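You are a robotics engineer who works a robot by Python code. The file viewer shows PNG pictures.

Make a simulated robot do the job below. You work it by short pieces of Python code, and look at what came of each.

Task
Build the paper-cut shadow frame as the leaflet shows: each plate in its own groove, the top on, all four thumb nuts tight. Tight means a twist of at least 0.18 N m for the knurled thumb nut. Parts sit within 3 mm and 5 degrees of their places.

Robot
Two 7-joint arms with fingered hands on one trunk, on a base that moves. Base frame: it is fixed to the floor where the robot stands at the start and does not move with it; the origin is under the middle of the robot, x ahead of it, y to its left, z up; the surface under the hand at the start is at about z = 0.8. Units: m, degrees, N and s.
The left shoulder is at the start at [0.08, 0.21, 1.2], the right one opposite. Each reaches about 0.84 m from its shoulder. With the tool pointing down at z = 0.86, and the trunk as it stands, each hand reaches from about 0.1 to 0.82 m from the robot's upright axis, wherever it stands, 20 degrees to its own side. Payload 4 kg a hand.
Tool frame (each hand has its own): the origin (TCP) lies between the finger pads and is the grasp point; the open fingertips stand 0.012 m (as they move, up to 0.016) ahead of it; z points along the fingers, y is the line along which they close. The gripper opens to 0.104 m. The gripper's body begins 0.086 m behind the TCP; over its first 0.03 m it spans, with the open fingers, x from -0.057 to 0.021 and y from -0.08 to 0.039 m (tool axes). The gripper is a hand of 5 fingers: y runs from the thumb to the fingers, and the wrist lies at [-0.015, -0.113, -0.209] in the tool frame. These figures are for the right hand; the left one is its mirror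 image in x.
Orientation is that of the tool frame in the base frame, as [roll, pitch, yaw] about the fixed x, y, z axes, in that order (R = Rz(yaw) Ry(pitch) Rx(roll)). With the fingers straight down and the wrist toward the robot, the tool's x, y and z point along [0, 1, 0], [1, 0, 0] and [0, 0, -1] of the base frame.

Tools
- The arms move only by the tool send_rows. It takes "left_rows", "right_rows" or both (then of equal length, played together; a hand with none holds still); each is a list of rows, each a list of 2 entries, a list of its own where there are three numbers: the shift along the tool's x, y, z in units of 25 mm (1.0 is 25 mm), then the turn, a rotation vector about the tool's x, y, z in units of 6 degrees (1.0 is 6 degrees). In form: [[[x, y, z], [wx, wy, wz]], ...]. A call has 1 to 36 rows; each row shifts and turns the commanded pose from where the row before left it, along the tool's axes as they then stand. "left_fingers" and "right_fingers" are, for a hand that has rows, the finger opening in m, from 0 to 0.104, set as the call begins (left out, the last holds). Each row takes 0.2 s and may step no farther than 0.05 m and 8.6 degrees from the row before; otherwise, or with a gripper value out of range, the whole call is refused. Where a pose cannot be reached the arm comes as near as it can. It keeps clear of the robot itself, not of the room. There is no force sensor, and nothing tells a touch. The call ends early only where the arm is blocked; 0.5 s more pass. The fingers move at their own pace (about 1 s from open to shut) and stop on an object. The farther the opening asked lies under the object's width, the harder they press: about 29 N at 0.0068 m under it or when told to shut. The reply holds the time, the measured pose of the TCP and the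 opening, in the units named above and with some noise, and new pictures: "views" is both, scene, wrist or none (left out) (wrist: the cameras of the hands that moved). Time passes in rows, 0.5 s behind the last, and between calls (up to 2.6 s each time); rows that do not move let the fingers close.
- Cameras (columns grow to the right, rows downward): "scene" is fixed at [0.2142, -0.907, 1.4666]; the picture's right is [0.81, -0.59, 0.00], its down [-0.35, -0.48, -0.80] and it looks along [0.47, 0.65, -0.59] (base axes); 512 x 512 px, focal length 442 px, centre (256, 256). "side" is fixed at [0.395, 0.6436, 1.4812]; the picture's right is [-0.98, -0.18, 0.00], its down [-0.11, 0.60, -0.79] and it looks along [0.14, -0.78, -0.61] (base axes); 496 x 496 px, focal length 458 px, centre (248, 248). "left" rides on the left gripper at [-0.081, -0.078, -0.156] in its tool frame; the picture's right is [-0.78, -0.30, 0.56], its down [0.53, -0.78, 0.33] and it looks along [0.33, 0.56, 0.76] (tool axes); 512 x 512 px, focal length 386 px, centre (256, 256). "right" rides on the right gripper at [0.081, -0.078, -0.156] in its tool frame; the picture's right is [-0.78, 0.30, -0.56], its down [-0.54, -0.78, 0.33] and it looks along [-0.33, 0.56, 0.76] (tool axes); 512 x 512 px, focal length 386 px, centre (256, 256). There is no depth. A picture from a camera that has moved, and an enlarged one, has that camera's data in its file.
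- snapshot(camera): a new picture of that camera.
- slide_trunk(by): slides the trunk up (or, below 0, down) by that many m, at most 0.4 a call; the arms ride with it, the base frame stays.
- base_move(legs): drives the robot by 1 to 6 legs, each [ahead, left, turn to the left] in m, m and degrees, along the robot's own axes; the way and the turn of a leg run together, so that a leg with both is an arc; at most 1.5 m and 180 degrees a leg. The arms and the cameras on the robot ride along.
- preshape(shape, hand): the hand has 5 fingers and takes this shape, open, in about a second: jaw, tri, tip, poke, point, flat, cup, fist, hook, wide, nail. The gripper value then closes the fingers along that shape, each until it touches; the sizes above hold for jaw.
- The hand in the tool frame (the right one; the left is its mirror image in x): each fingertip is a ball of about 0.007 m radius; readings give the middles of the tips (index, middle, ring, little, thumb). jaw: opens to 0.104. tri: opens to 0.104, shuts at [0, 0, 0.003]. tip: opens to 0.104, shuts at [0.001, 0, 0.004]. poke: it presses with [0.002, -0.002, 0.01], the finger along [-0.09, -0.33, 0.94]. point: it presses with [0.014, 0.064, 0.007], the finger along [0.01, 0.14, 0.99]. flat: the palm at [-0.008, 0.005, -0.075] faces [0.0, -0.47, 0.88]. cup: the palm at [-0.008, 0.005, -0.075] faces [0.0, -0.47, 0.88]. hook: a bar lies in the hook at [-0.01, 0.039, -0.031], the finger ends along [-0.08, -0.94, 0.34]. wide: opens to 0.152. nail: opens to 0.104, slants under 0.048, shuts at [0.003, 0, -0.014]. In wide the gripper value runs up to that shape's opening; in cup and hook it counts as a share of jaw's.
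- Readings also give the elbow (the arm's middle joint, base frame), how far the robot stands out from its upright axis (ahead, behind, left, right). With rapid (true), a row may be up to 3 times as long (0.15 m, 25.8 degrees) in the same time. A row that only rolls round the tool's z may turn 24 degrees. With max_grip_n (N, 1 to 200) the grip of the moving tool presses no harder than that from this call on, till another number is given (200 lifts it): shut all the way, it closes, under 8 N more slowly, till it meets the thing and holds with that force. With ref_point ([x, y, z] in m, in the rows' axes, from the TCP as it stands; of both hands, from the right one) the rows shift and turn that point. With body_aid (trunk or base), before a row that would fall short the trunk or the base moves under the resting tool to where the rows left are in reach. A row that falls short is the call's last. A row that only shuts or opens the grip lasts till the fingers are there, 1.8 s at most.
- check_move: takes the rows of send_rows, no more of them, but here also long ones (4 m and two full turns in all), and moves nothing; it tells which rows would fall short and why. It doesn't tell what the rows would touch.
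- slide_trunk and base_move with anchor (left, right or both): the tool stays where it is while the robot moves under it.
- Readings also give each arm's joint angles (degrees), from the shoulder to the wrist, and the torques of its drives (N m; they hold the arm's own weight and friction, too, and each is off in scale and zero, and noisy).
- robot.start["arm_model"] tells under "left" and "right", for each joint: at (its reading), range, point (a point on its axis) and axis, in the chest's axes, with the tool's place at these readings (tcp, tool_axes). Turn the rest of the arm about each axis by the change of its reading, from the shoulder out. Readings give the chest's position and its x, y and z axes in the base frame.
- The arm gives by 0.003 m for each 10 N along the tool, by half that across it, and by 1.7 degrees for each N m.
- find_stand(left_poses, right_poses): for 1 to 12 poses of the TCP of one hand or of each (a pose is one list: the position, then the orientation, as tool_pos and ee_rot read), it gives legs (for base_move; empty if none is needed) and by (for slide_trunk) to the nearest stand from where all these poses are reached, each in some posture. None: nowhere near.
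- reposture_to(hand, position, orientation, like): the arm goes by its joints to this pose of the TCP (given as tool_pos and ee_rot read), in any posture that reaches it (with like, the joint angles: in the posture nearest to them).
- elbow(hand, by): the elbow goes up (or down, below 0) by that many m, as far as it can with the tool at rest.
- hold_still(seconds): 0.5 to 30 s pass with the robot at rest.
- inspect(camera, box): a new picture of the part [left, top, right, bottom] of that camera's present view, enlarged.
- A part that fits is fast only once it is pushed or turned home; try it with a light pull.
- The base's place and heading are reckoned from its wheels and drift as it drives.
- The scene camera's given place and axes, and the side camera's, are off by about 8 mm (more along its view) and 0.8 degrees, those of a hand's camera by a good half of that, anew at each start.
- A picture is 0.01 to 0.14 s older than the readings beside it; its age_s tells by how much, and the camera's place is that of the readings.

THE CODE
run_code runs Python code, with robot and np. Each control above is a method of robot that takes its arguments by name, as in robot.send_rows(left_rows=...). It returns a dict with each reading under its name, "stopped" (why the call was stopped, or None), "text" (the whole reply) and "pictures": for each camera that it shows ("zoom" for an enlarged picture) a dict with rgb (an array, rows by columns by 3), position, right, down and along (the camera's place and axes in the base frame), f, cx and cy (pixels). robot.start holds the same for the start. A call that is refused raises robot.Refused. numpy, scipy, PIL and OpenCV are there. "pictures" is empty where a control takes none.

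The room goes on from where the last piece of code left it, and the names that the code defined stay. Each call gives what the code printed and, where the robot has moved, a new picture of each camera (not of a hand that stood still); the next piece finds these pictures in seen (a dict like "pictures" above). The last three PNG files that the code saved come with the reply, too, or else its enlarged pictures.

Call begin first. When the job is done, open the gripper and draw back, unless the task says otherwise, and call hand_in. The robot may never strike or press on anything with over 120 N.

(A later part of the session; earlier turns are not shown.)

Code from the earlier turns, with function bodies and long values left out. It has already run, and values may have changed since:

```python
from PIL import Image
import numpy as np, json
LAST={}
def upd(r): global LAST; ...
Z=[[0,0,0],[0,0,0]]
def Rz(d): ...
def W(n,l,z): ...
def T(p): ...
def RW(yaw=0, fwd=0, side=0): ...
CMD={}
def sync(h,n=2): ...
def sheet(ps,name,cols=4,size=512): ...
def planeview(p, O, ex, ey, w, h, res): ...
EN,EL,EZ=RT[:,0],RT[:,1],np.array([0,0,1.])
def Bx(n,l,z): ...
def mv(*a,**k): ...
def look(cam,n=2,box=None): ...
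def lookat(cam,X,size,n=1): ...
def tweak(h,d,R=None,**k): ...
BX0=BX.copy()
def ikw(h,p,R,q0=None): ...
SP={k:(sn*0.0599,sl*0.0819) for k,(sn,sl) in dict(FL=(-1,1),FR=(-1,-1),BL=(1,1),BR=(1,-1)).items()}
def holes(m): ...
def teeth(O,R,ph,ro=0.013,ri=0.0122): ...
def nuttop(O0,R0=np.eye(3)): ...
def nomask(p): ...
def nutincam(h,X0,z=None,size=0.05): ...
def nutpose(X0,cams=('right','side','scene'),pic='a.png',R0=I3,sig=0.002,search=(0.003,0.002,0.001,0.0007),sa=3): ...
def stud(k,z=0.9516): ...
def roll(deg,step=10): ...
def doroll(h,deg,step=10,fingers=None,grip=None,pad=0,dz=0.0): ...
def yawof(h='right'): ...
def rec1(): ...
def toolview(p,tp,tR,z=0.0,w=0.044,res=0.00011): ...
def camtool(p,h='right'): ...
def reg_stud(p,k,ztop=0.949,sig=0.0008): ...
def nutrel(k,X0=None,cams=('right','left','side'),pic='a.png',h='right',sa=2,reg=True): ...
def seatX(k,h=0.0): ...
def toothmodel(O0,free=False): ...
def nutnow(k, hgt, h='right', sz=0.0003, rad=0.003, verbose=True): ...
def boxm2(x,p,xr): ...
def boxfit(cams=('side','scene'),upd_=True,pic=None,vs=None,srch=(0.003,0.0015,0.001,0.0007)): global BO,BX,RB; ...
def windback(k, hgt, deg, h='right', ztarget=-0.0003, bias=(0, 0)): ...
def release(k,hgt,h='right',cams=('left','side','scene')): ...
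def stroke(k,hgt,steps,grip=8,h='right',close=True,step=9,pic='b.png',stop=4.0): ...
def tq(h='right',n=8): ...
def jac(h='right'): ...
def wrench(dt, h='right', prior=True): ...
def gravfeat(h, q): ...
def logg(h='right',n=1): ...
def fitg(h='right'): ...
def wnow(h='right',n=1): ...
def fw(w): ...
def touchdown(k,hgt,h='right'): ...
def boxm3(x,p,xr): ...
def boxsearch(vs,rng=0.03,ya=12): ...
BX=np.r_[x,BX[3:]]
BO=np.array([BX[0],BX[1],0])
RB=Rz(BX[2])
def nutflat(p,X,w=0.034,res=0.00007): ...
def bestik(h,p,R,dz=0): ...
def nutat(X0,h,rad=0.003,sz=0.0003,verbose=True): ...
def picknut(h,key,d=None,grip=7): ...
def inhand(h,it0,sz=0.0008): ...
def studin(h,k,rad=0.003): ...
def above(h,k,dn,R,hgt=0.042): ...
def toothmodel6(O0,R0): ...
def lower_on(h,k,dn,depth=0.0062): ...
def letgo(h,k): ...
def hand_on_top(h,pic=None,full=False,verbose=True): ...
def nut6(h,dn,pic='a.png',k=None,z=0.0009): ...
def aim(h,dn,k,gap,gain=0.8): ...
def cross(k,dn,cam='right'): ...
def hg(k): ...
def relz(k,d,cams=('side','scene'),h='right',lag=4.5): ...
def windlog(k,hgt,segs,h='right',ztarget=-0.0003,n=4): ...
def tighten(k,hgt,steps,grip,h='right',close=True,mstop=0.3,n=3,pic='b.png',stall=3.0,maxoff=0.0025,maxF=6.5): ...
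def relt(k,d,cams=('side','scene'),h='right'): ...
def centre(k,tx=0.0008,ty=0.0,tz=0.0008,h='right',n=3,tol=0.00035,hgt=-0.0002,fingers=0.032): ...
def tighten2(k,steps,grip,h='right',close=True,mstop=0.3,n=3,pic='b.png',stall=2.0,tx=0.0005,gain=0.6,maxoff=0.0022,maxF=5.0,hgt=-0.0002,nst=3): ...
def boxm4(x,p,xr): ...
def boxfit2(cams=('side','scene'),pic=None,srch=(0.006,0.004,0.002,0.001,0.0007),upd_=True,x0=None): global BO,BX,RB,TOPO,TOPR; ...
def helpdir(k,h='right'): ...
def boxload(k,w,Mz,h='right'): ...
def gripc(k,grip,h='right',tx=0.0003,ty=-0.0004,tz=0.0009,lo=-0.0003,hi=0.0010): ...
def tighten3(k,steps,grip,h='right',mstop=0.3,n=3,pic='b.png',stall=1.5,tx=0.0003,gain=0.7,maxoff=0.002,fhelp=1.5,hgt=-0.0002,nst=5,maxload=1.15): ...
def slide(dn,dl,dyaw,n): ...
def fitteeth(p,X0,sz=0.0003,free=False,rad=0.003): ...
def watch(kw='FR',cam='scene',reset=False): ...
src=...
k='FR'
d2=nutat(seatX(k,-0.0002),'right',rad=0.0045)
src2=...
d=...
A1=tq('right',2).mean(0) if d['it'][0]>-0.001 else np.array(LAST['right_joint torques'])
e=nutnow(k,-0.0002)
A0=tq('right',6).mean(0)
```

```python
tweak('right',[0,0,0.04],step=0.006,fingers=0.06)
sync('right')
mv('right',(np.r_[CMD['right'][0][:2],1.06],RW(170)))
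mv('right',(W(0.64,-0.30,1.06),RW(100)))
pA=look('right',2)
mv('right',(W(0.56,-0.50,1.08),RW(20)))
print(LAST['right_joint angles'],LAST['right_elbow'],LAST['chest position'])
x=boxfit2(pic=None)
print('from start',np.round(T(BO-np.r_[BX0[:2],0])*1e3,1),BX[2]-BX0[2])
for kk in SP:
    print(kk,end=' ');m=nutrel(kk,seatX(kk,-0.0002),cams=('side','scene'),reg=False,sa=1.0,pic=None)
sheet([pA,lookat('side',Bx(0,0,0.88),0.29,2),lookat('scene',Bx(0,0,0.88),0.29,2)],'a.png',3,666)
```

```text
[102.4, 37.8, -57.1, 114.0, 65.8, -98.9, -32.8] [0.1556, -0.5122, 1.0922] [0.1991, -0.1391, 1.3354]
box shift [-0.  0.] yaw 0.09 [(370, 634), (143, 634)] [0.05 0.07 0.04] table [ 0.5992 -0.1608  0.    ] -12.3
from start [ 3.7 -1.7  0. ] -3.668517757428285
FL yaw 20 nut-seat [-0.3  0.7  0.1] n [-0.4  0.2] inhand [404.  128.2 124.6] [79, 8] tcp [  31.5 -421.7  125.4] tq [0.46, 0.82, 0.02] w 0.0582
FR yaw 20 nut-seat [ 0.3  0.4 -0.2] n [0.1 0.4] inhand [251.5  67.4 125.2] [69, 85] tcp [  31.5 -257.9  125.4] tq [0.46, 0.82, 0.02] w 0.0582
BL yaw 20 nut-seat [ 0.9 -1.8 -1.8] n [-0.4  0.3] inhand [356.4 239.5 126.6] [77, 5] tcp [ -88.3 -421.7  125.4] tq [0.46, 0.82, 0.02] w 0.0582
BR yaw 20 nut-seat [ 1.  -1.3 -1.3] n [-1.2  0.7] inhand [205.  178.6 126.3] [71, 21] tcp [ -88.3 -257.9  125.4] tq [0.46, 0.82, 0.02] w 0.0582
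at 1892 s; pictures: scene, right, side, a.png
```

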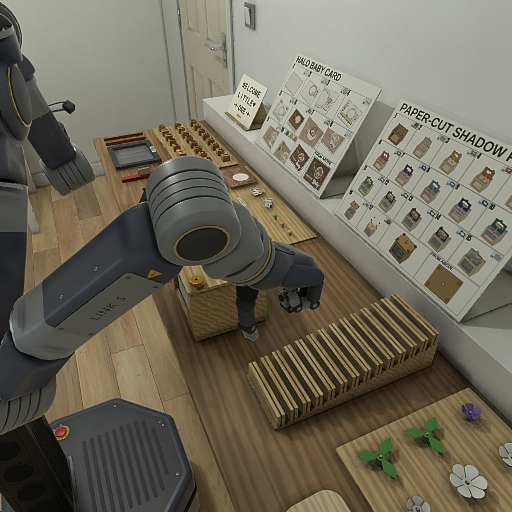

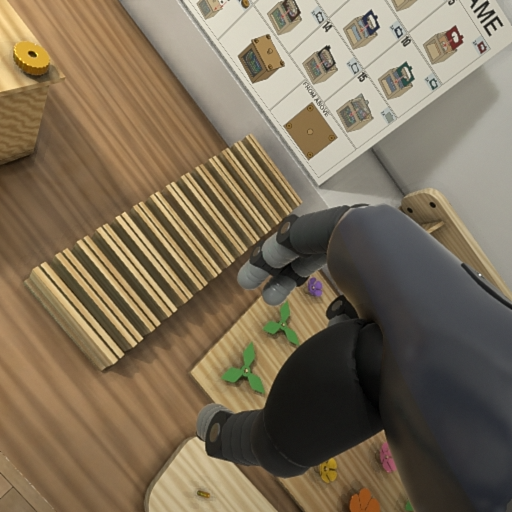

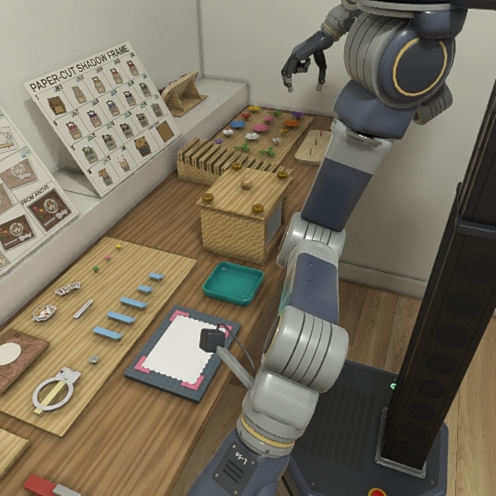

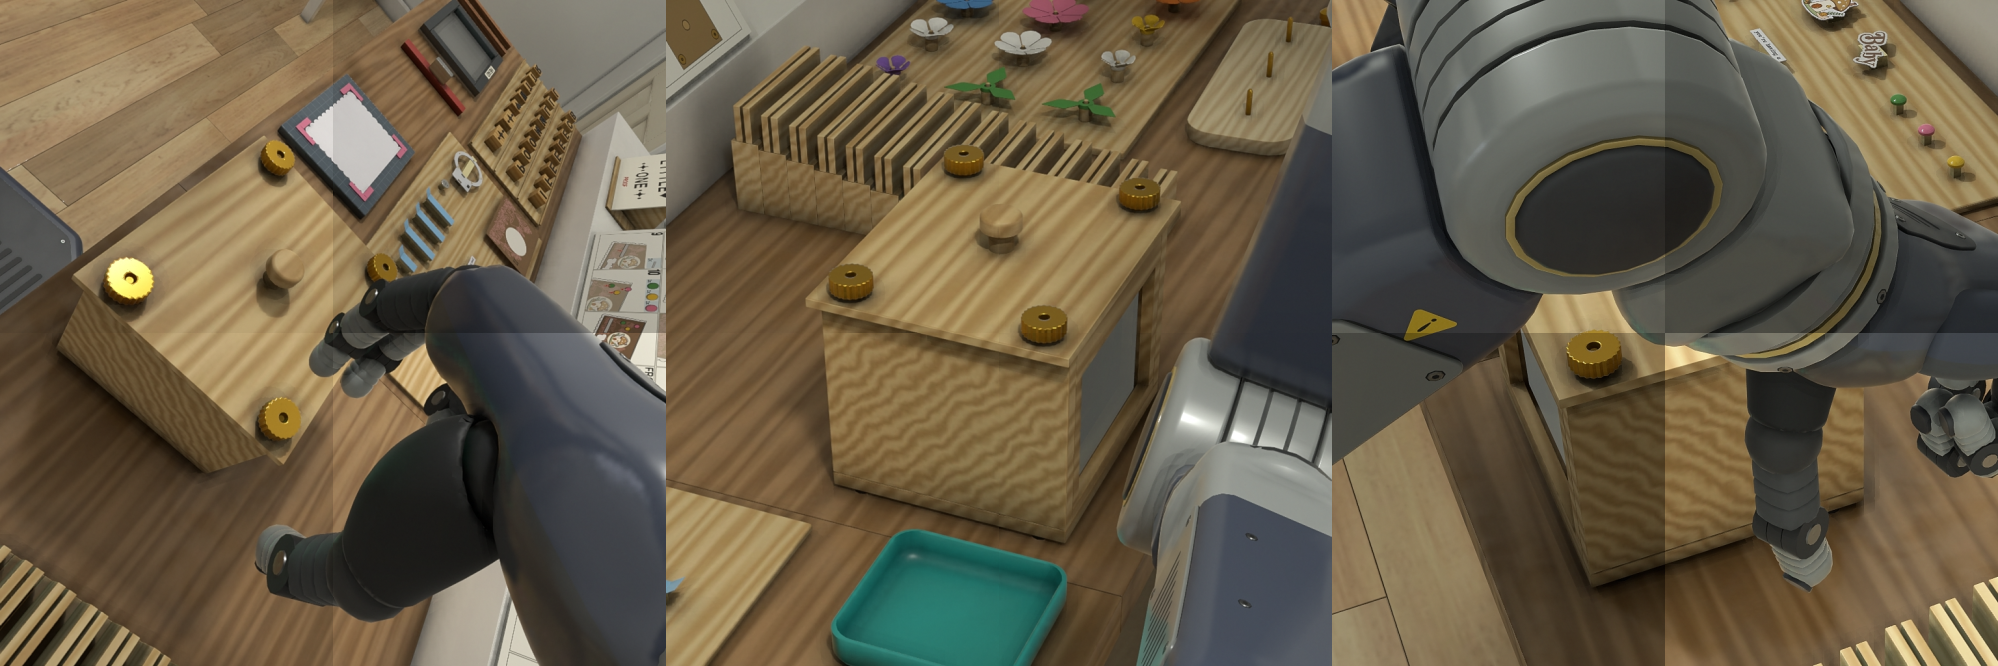

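```python
mv('right',(W(0.58,-0.42,1.06),RW(10)))
r=upd(robot.base_move(legs=[[-0.28,0,0]]));sync('right');sync('left')
print(r['stopped'],r['robot x, y, heading'],T(np.array(LAST['right_tool_pos'])),T(np.array(LAST['left_tool_pos'])))
cr=np.array([-0.78,0.30,-0.56]);cd=np.array([-0.54,-0.78,0.33]);ca=np.array([-0.33,0.56,0.76])
Ct=np.c_[cr,cd,ca];u,s,vt=np.linalg.svd(Ct);Ct=u@vt
def campose(C,tgt,roll=0):
    a=(tgt-C)/np.linalg.norm(tgt-C);rr=np.cross(a,EZ);rr/=np.linalg.norm(rr);dd=np.cross(a,rr)
    Rw=np.c_[rr,dd,a]@Rz(roll);R=Rw@Ct.T
    return C-R@np.array([0.081,-0.078,-0.156]),R
tgt=Bx(-0.076,0,0.87)
for roll_ in (-60,-40,-20,0,20):
  for up in (0.10,):
    C=W(0.20,-0.24,0.99);p,R=campose(C,tgt+EZ*0.0,roll_)
    q,e_,mg,P=ikw('right',p,R)
    print(roll_,np.round(T(p),3),np.round(T(R[:,2]),2),np.round(T(R[:,1]),2),np.round(q),round(e_,4),round(mg))
```

```text
None [-0.0764, -0.0892, -10.3] [ 0.3026 -0.4216  1.0602] [0.0942 0.5195 0.927 ]
-60 [ 0.374 -0.227  0.909] [ 0.48  0.11 -0.87] [0.59 0.69 0.42] [ 40. -18. -22. 101.  55. -54. -95.] 0.0 46
-40 [ 0.369 -0.22   0.9  ] [ 0.44  0.33 -0.83] [0.7  0.45 0.55] [ 43. -19. -20.  95.  68. -56. -90.] 0.0 47
-20 [ 0.364 -0.21   0.895] [ 0.43  0.53 -0.73] [0.78 0.18 0.59] [ 46. -20. -19.  89.  80. -57. -85.] 0.0 46
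0 [ 0.361 -0.199  0.893] [ 0.45  0.69 -0.57] [ 0.84 -0.1   0.54] [ 50. -22. -20.  82.  91. -57. -80.] 0.0 44
20 [ 0.359 -0.187  0.895] [ 0.5   0.78 -0.37] [ 0.85 -0.35  0.4 ] [ 55. -25. -23.  77. 100. -58. -73.] 0.0 41
at 1898 s; pictures: scene, right, left, side
```

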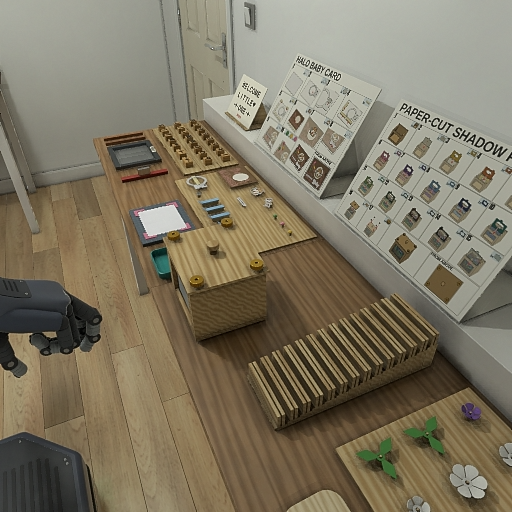

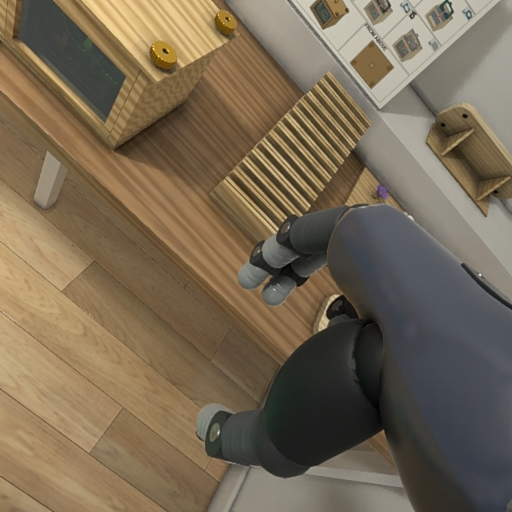

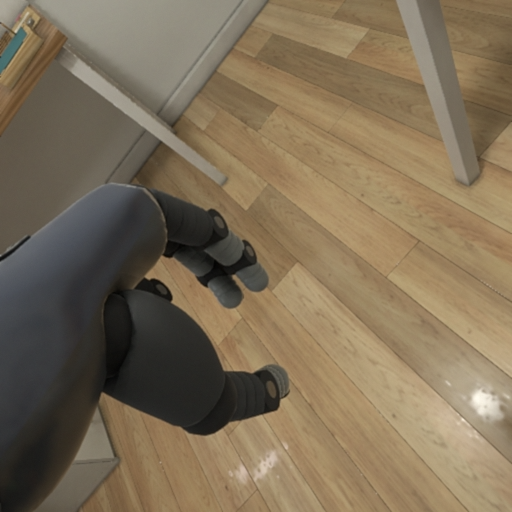

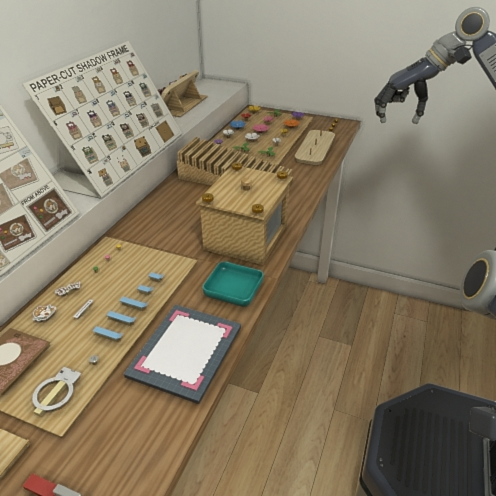

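```python
C=W(0.17,-0.18,0.96);p,R=campose(C,tgt-EZ*0.10,-45)
print(np.round(T(p),3))
mv('right',(W(0.30,-0.30,0.95),RW(15)))
mv('right',(p,R))
pf=lookat('right',tgt,0.26,2)
im=planeview(pf,tgt,-RB[:,1],EZ,0.22,0.19,0.00025)
im2=np.clip((im.astype(np.float32)/255)**0.6*300,0,255).astype(np.uint8)
Image.fromarray(np.hstack([im,im2])).save('a.png')
s0=robot.start['pictures']
sheet([s0['scene'],robot.snapshot(camera='scene')['pictures']['scene'],s0['side'],robot.snapshot(camera='side')['pictures']['side']],'b.png',2,750)
```

```text
[ 0.326 -0.195  0.848]
at 1902 s; pictures: scene, right, side, a.png, b.png
```

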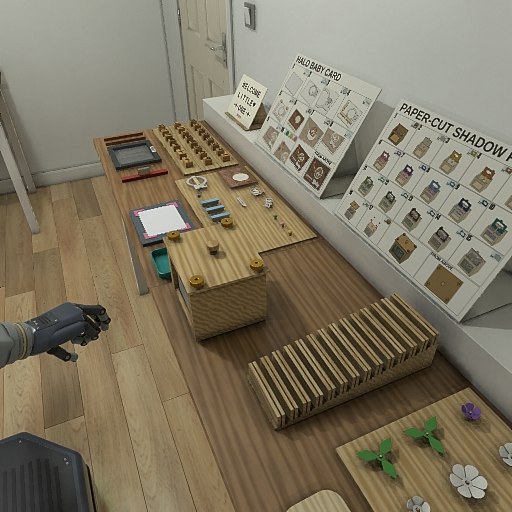

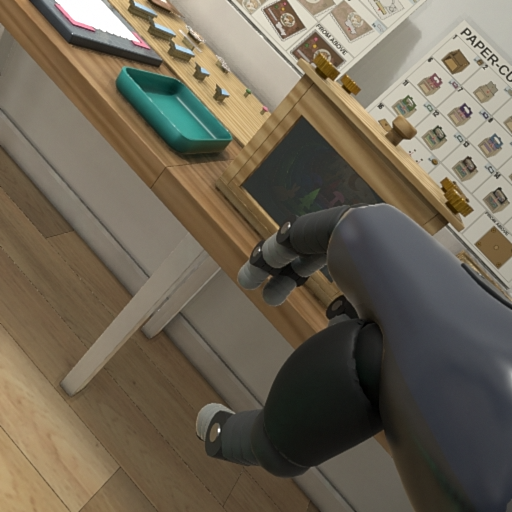

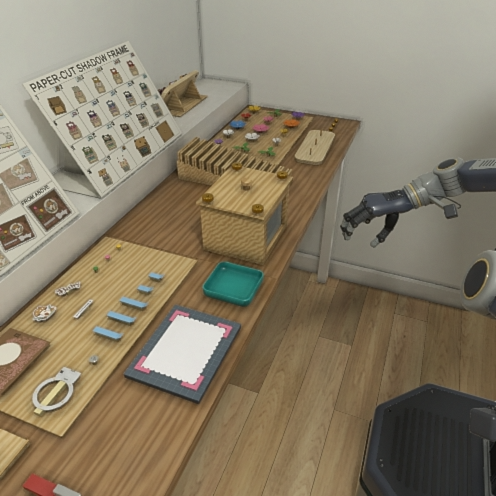

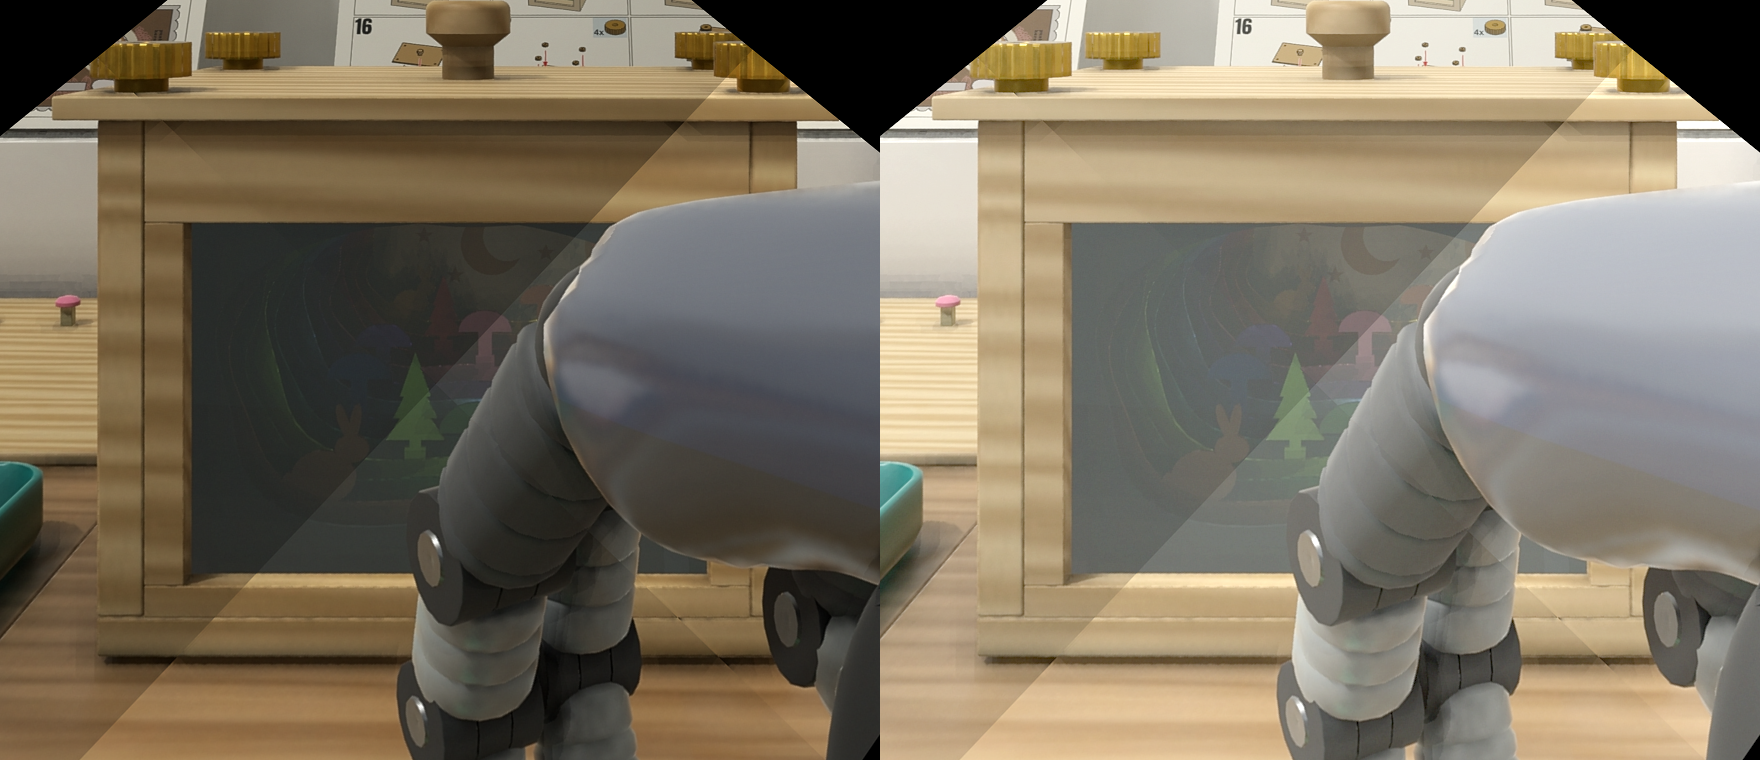

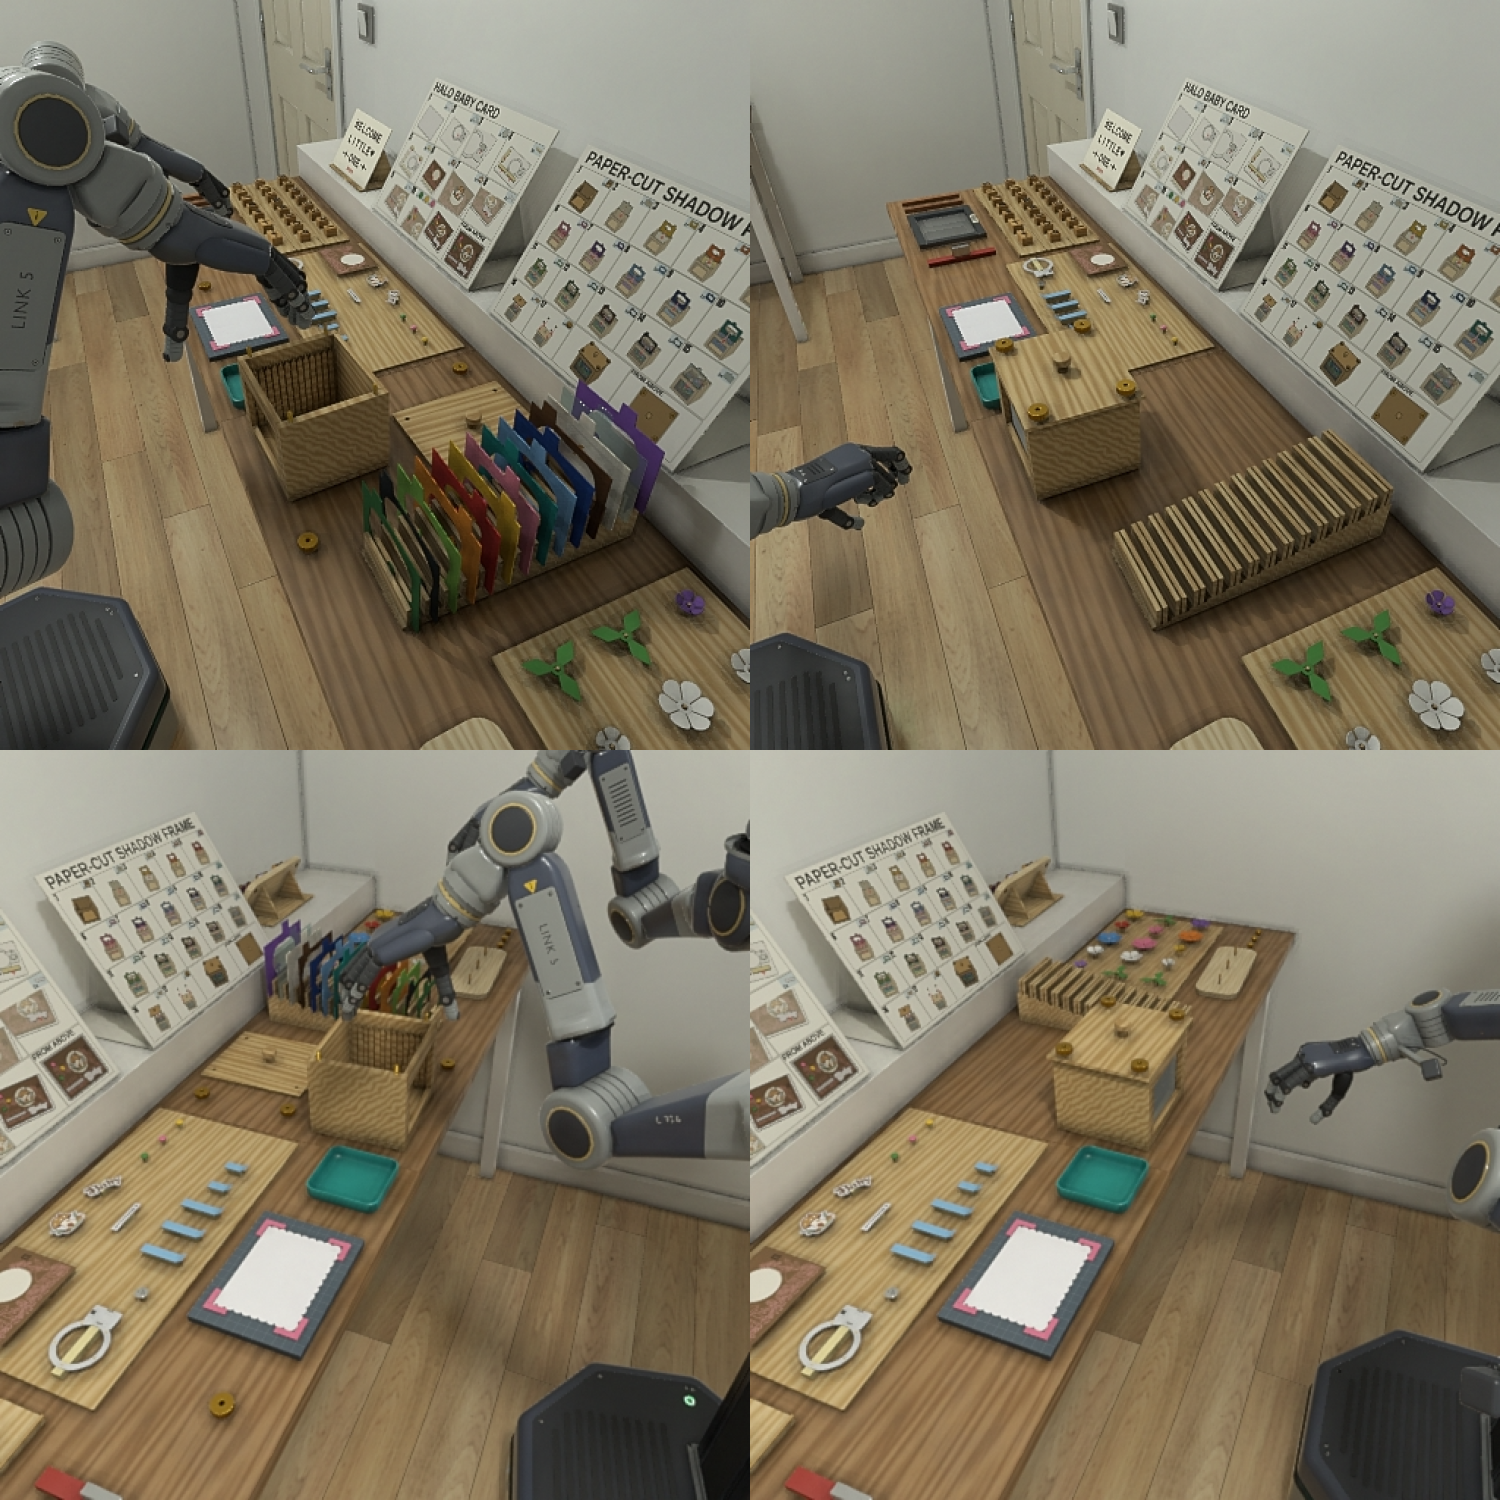

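```python
mv('right',(W(0.28,-0.36,0.98),RW(10)),fingers=0.09)
upd(robot.send_rows(left_rows=[Z]*4,left_fingers=0.09))
print(LAST['right_gripper_width'],LAST['left_gripper_width'],T(np.array(LAST['right_tool_pos'])),T(np.array(LAST['left_tool_pos'])))
x=boxfit2(pic=None)
for kk in SP:
    print(kk,end=' ');m=nutrel(kk,seatX(kk,-0.0002),cams=('side','scene'),reg=False,sa=1.0,pic=None)
sheet([lookat('side',Bx(0,0,0.88),0.29,1),lookat('scene',Bx(0,0,0.88),0.29,1)],'a.png',2,700)
```

```text
0.0879 0.0927 [ 0.2814 -0.3597  0.9817] [0.0934 0.5196 0.9265]
box shift [ 0.  -0.1] yaw -0.11 [(367, 634), (346, 634)] [0.04 0.06 0.03] table [ 0.5993 -0.1609  0.    ] -12.4
FL yaw 10 nut-seat [-0.1  0.3 -0.1] n [0.  0.1] inhand [233.4 305.7  26.4] [79, 86] tcp [-251.5 -290.8   27.3] tq [0.81, 0.6, 0.02] w 0.0879
FR yaw 10 nut-seat [ 0.4  0.3 -0.2] n [-0.1  0.3] inhand [ 73.  272.7  26.9] [63, 88] tcp [-251.5 -127.    27.3] tq [0.81, 0.6, 0.02] w 0.0879
BL yaw 10 nut-seat [-0.   0.7 -0.2] n [-0.1 -0.1] inhand [209.2 423.2  26.4] [73, 89] tcp [-371.3 -290.8   27.3] tq [0.81, 0.6, 0.02] w 0.0879
BR yaw 10 nut-seat [ 0.6  0.5 -0.3] n [-0.7  1. ] inhand [ 48.5 390.2  26.9] [71, 90] tcp [-371.3 -127.    27.3] tq [0.81, 0.6, 0.02] w 0.0879
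at 1906 s; pictures: scene, right, left, side, a.png
```

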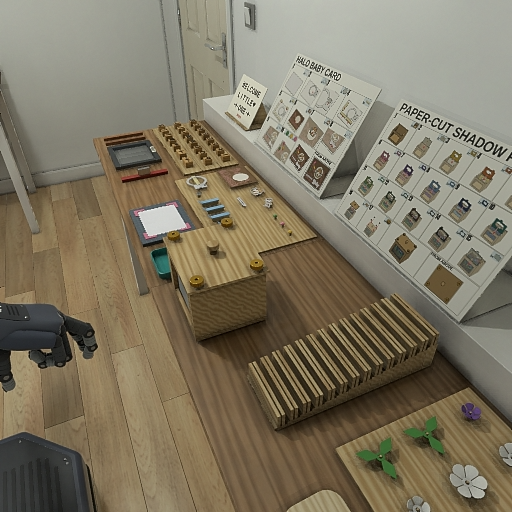

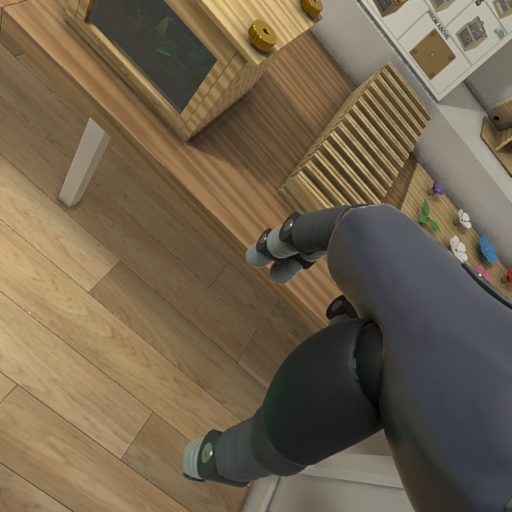

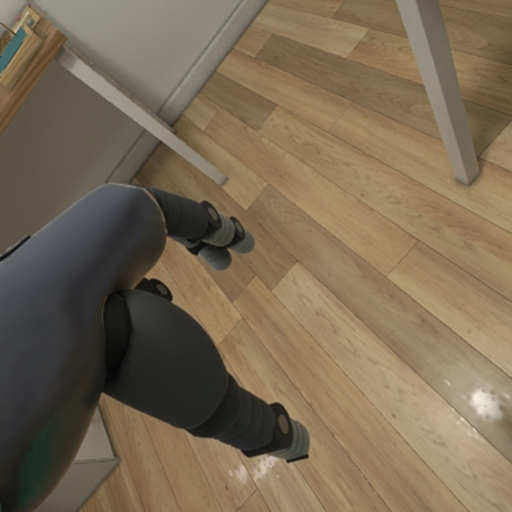

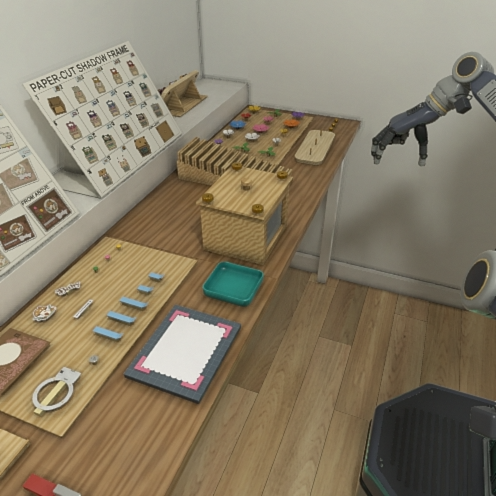

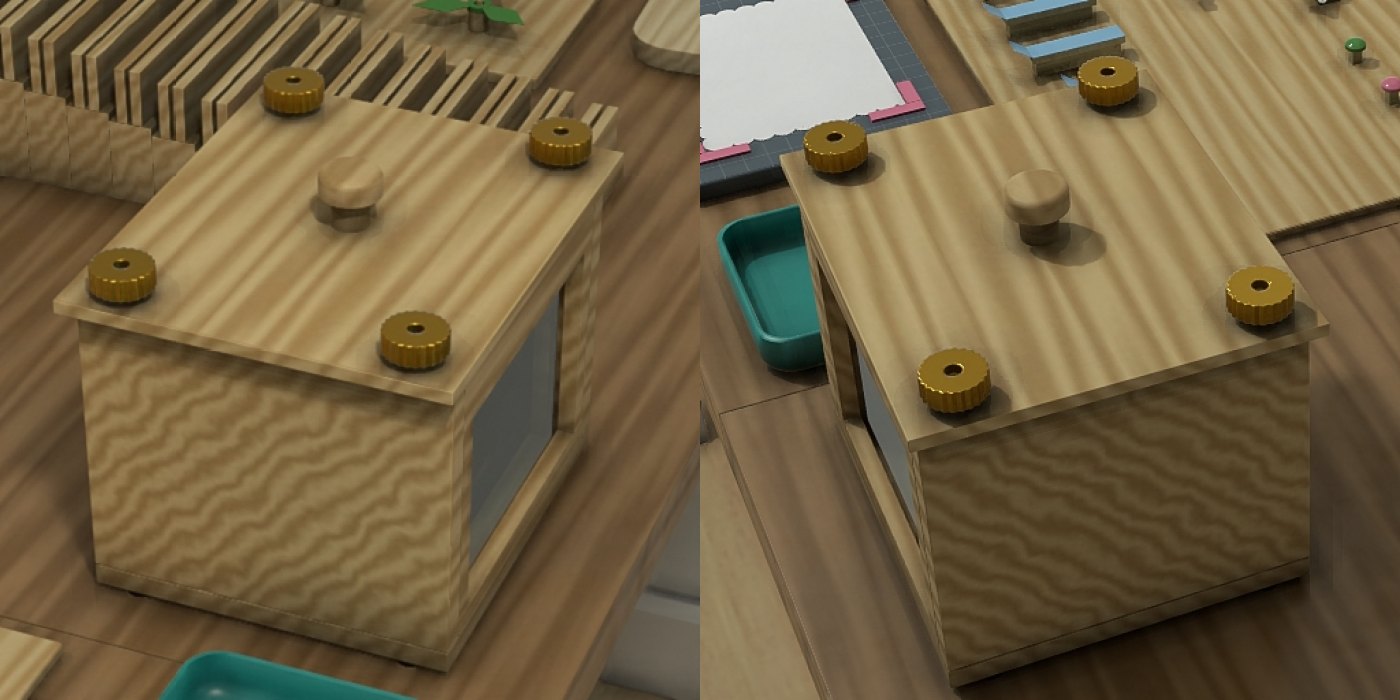

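Request:
hand_in()

```text
Handed in.
```

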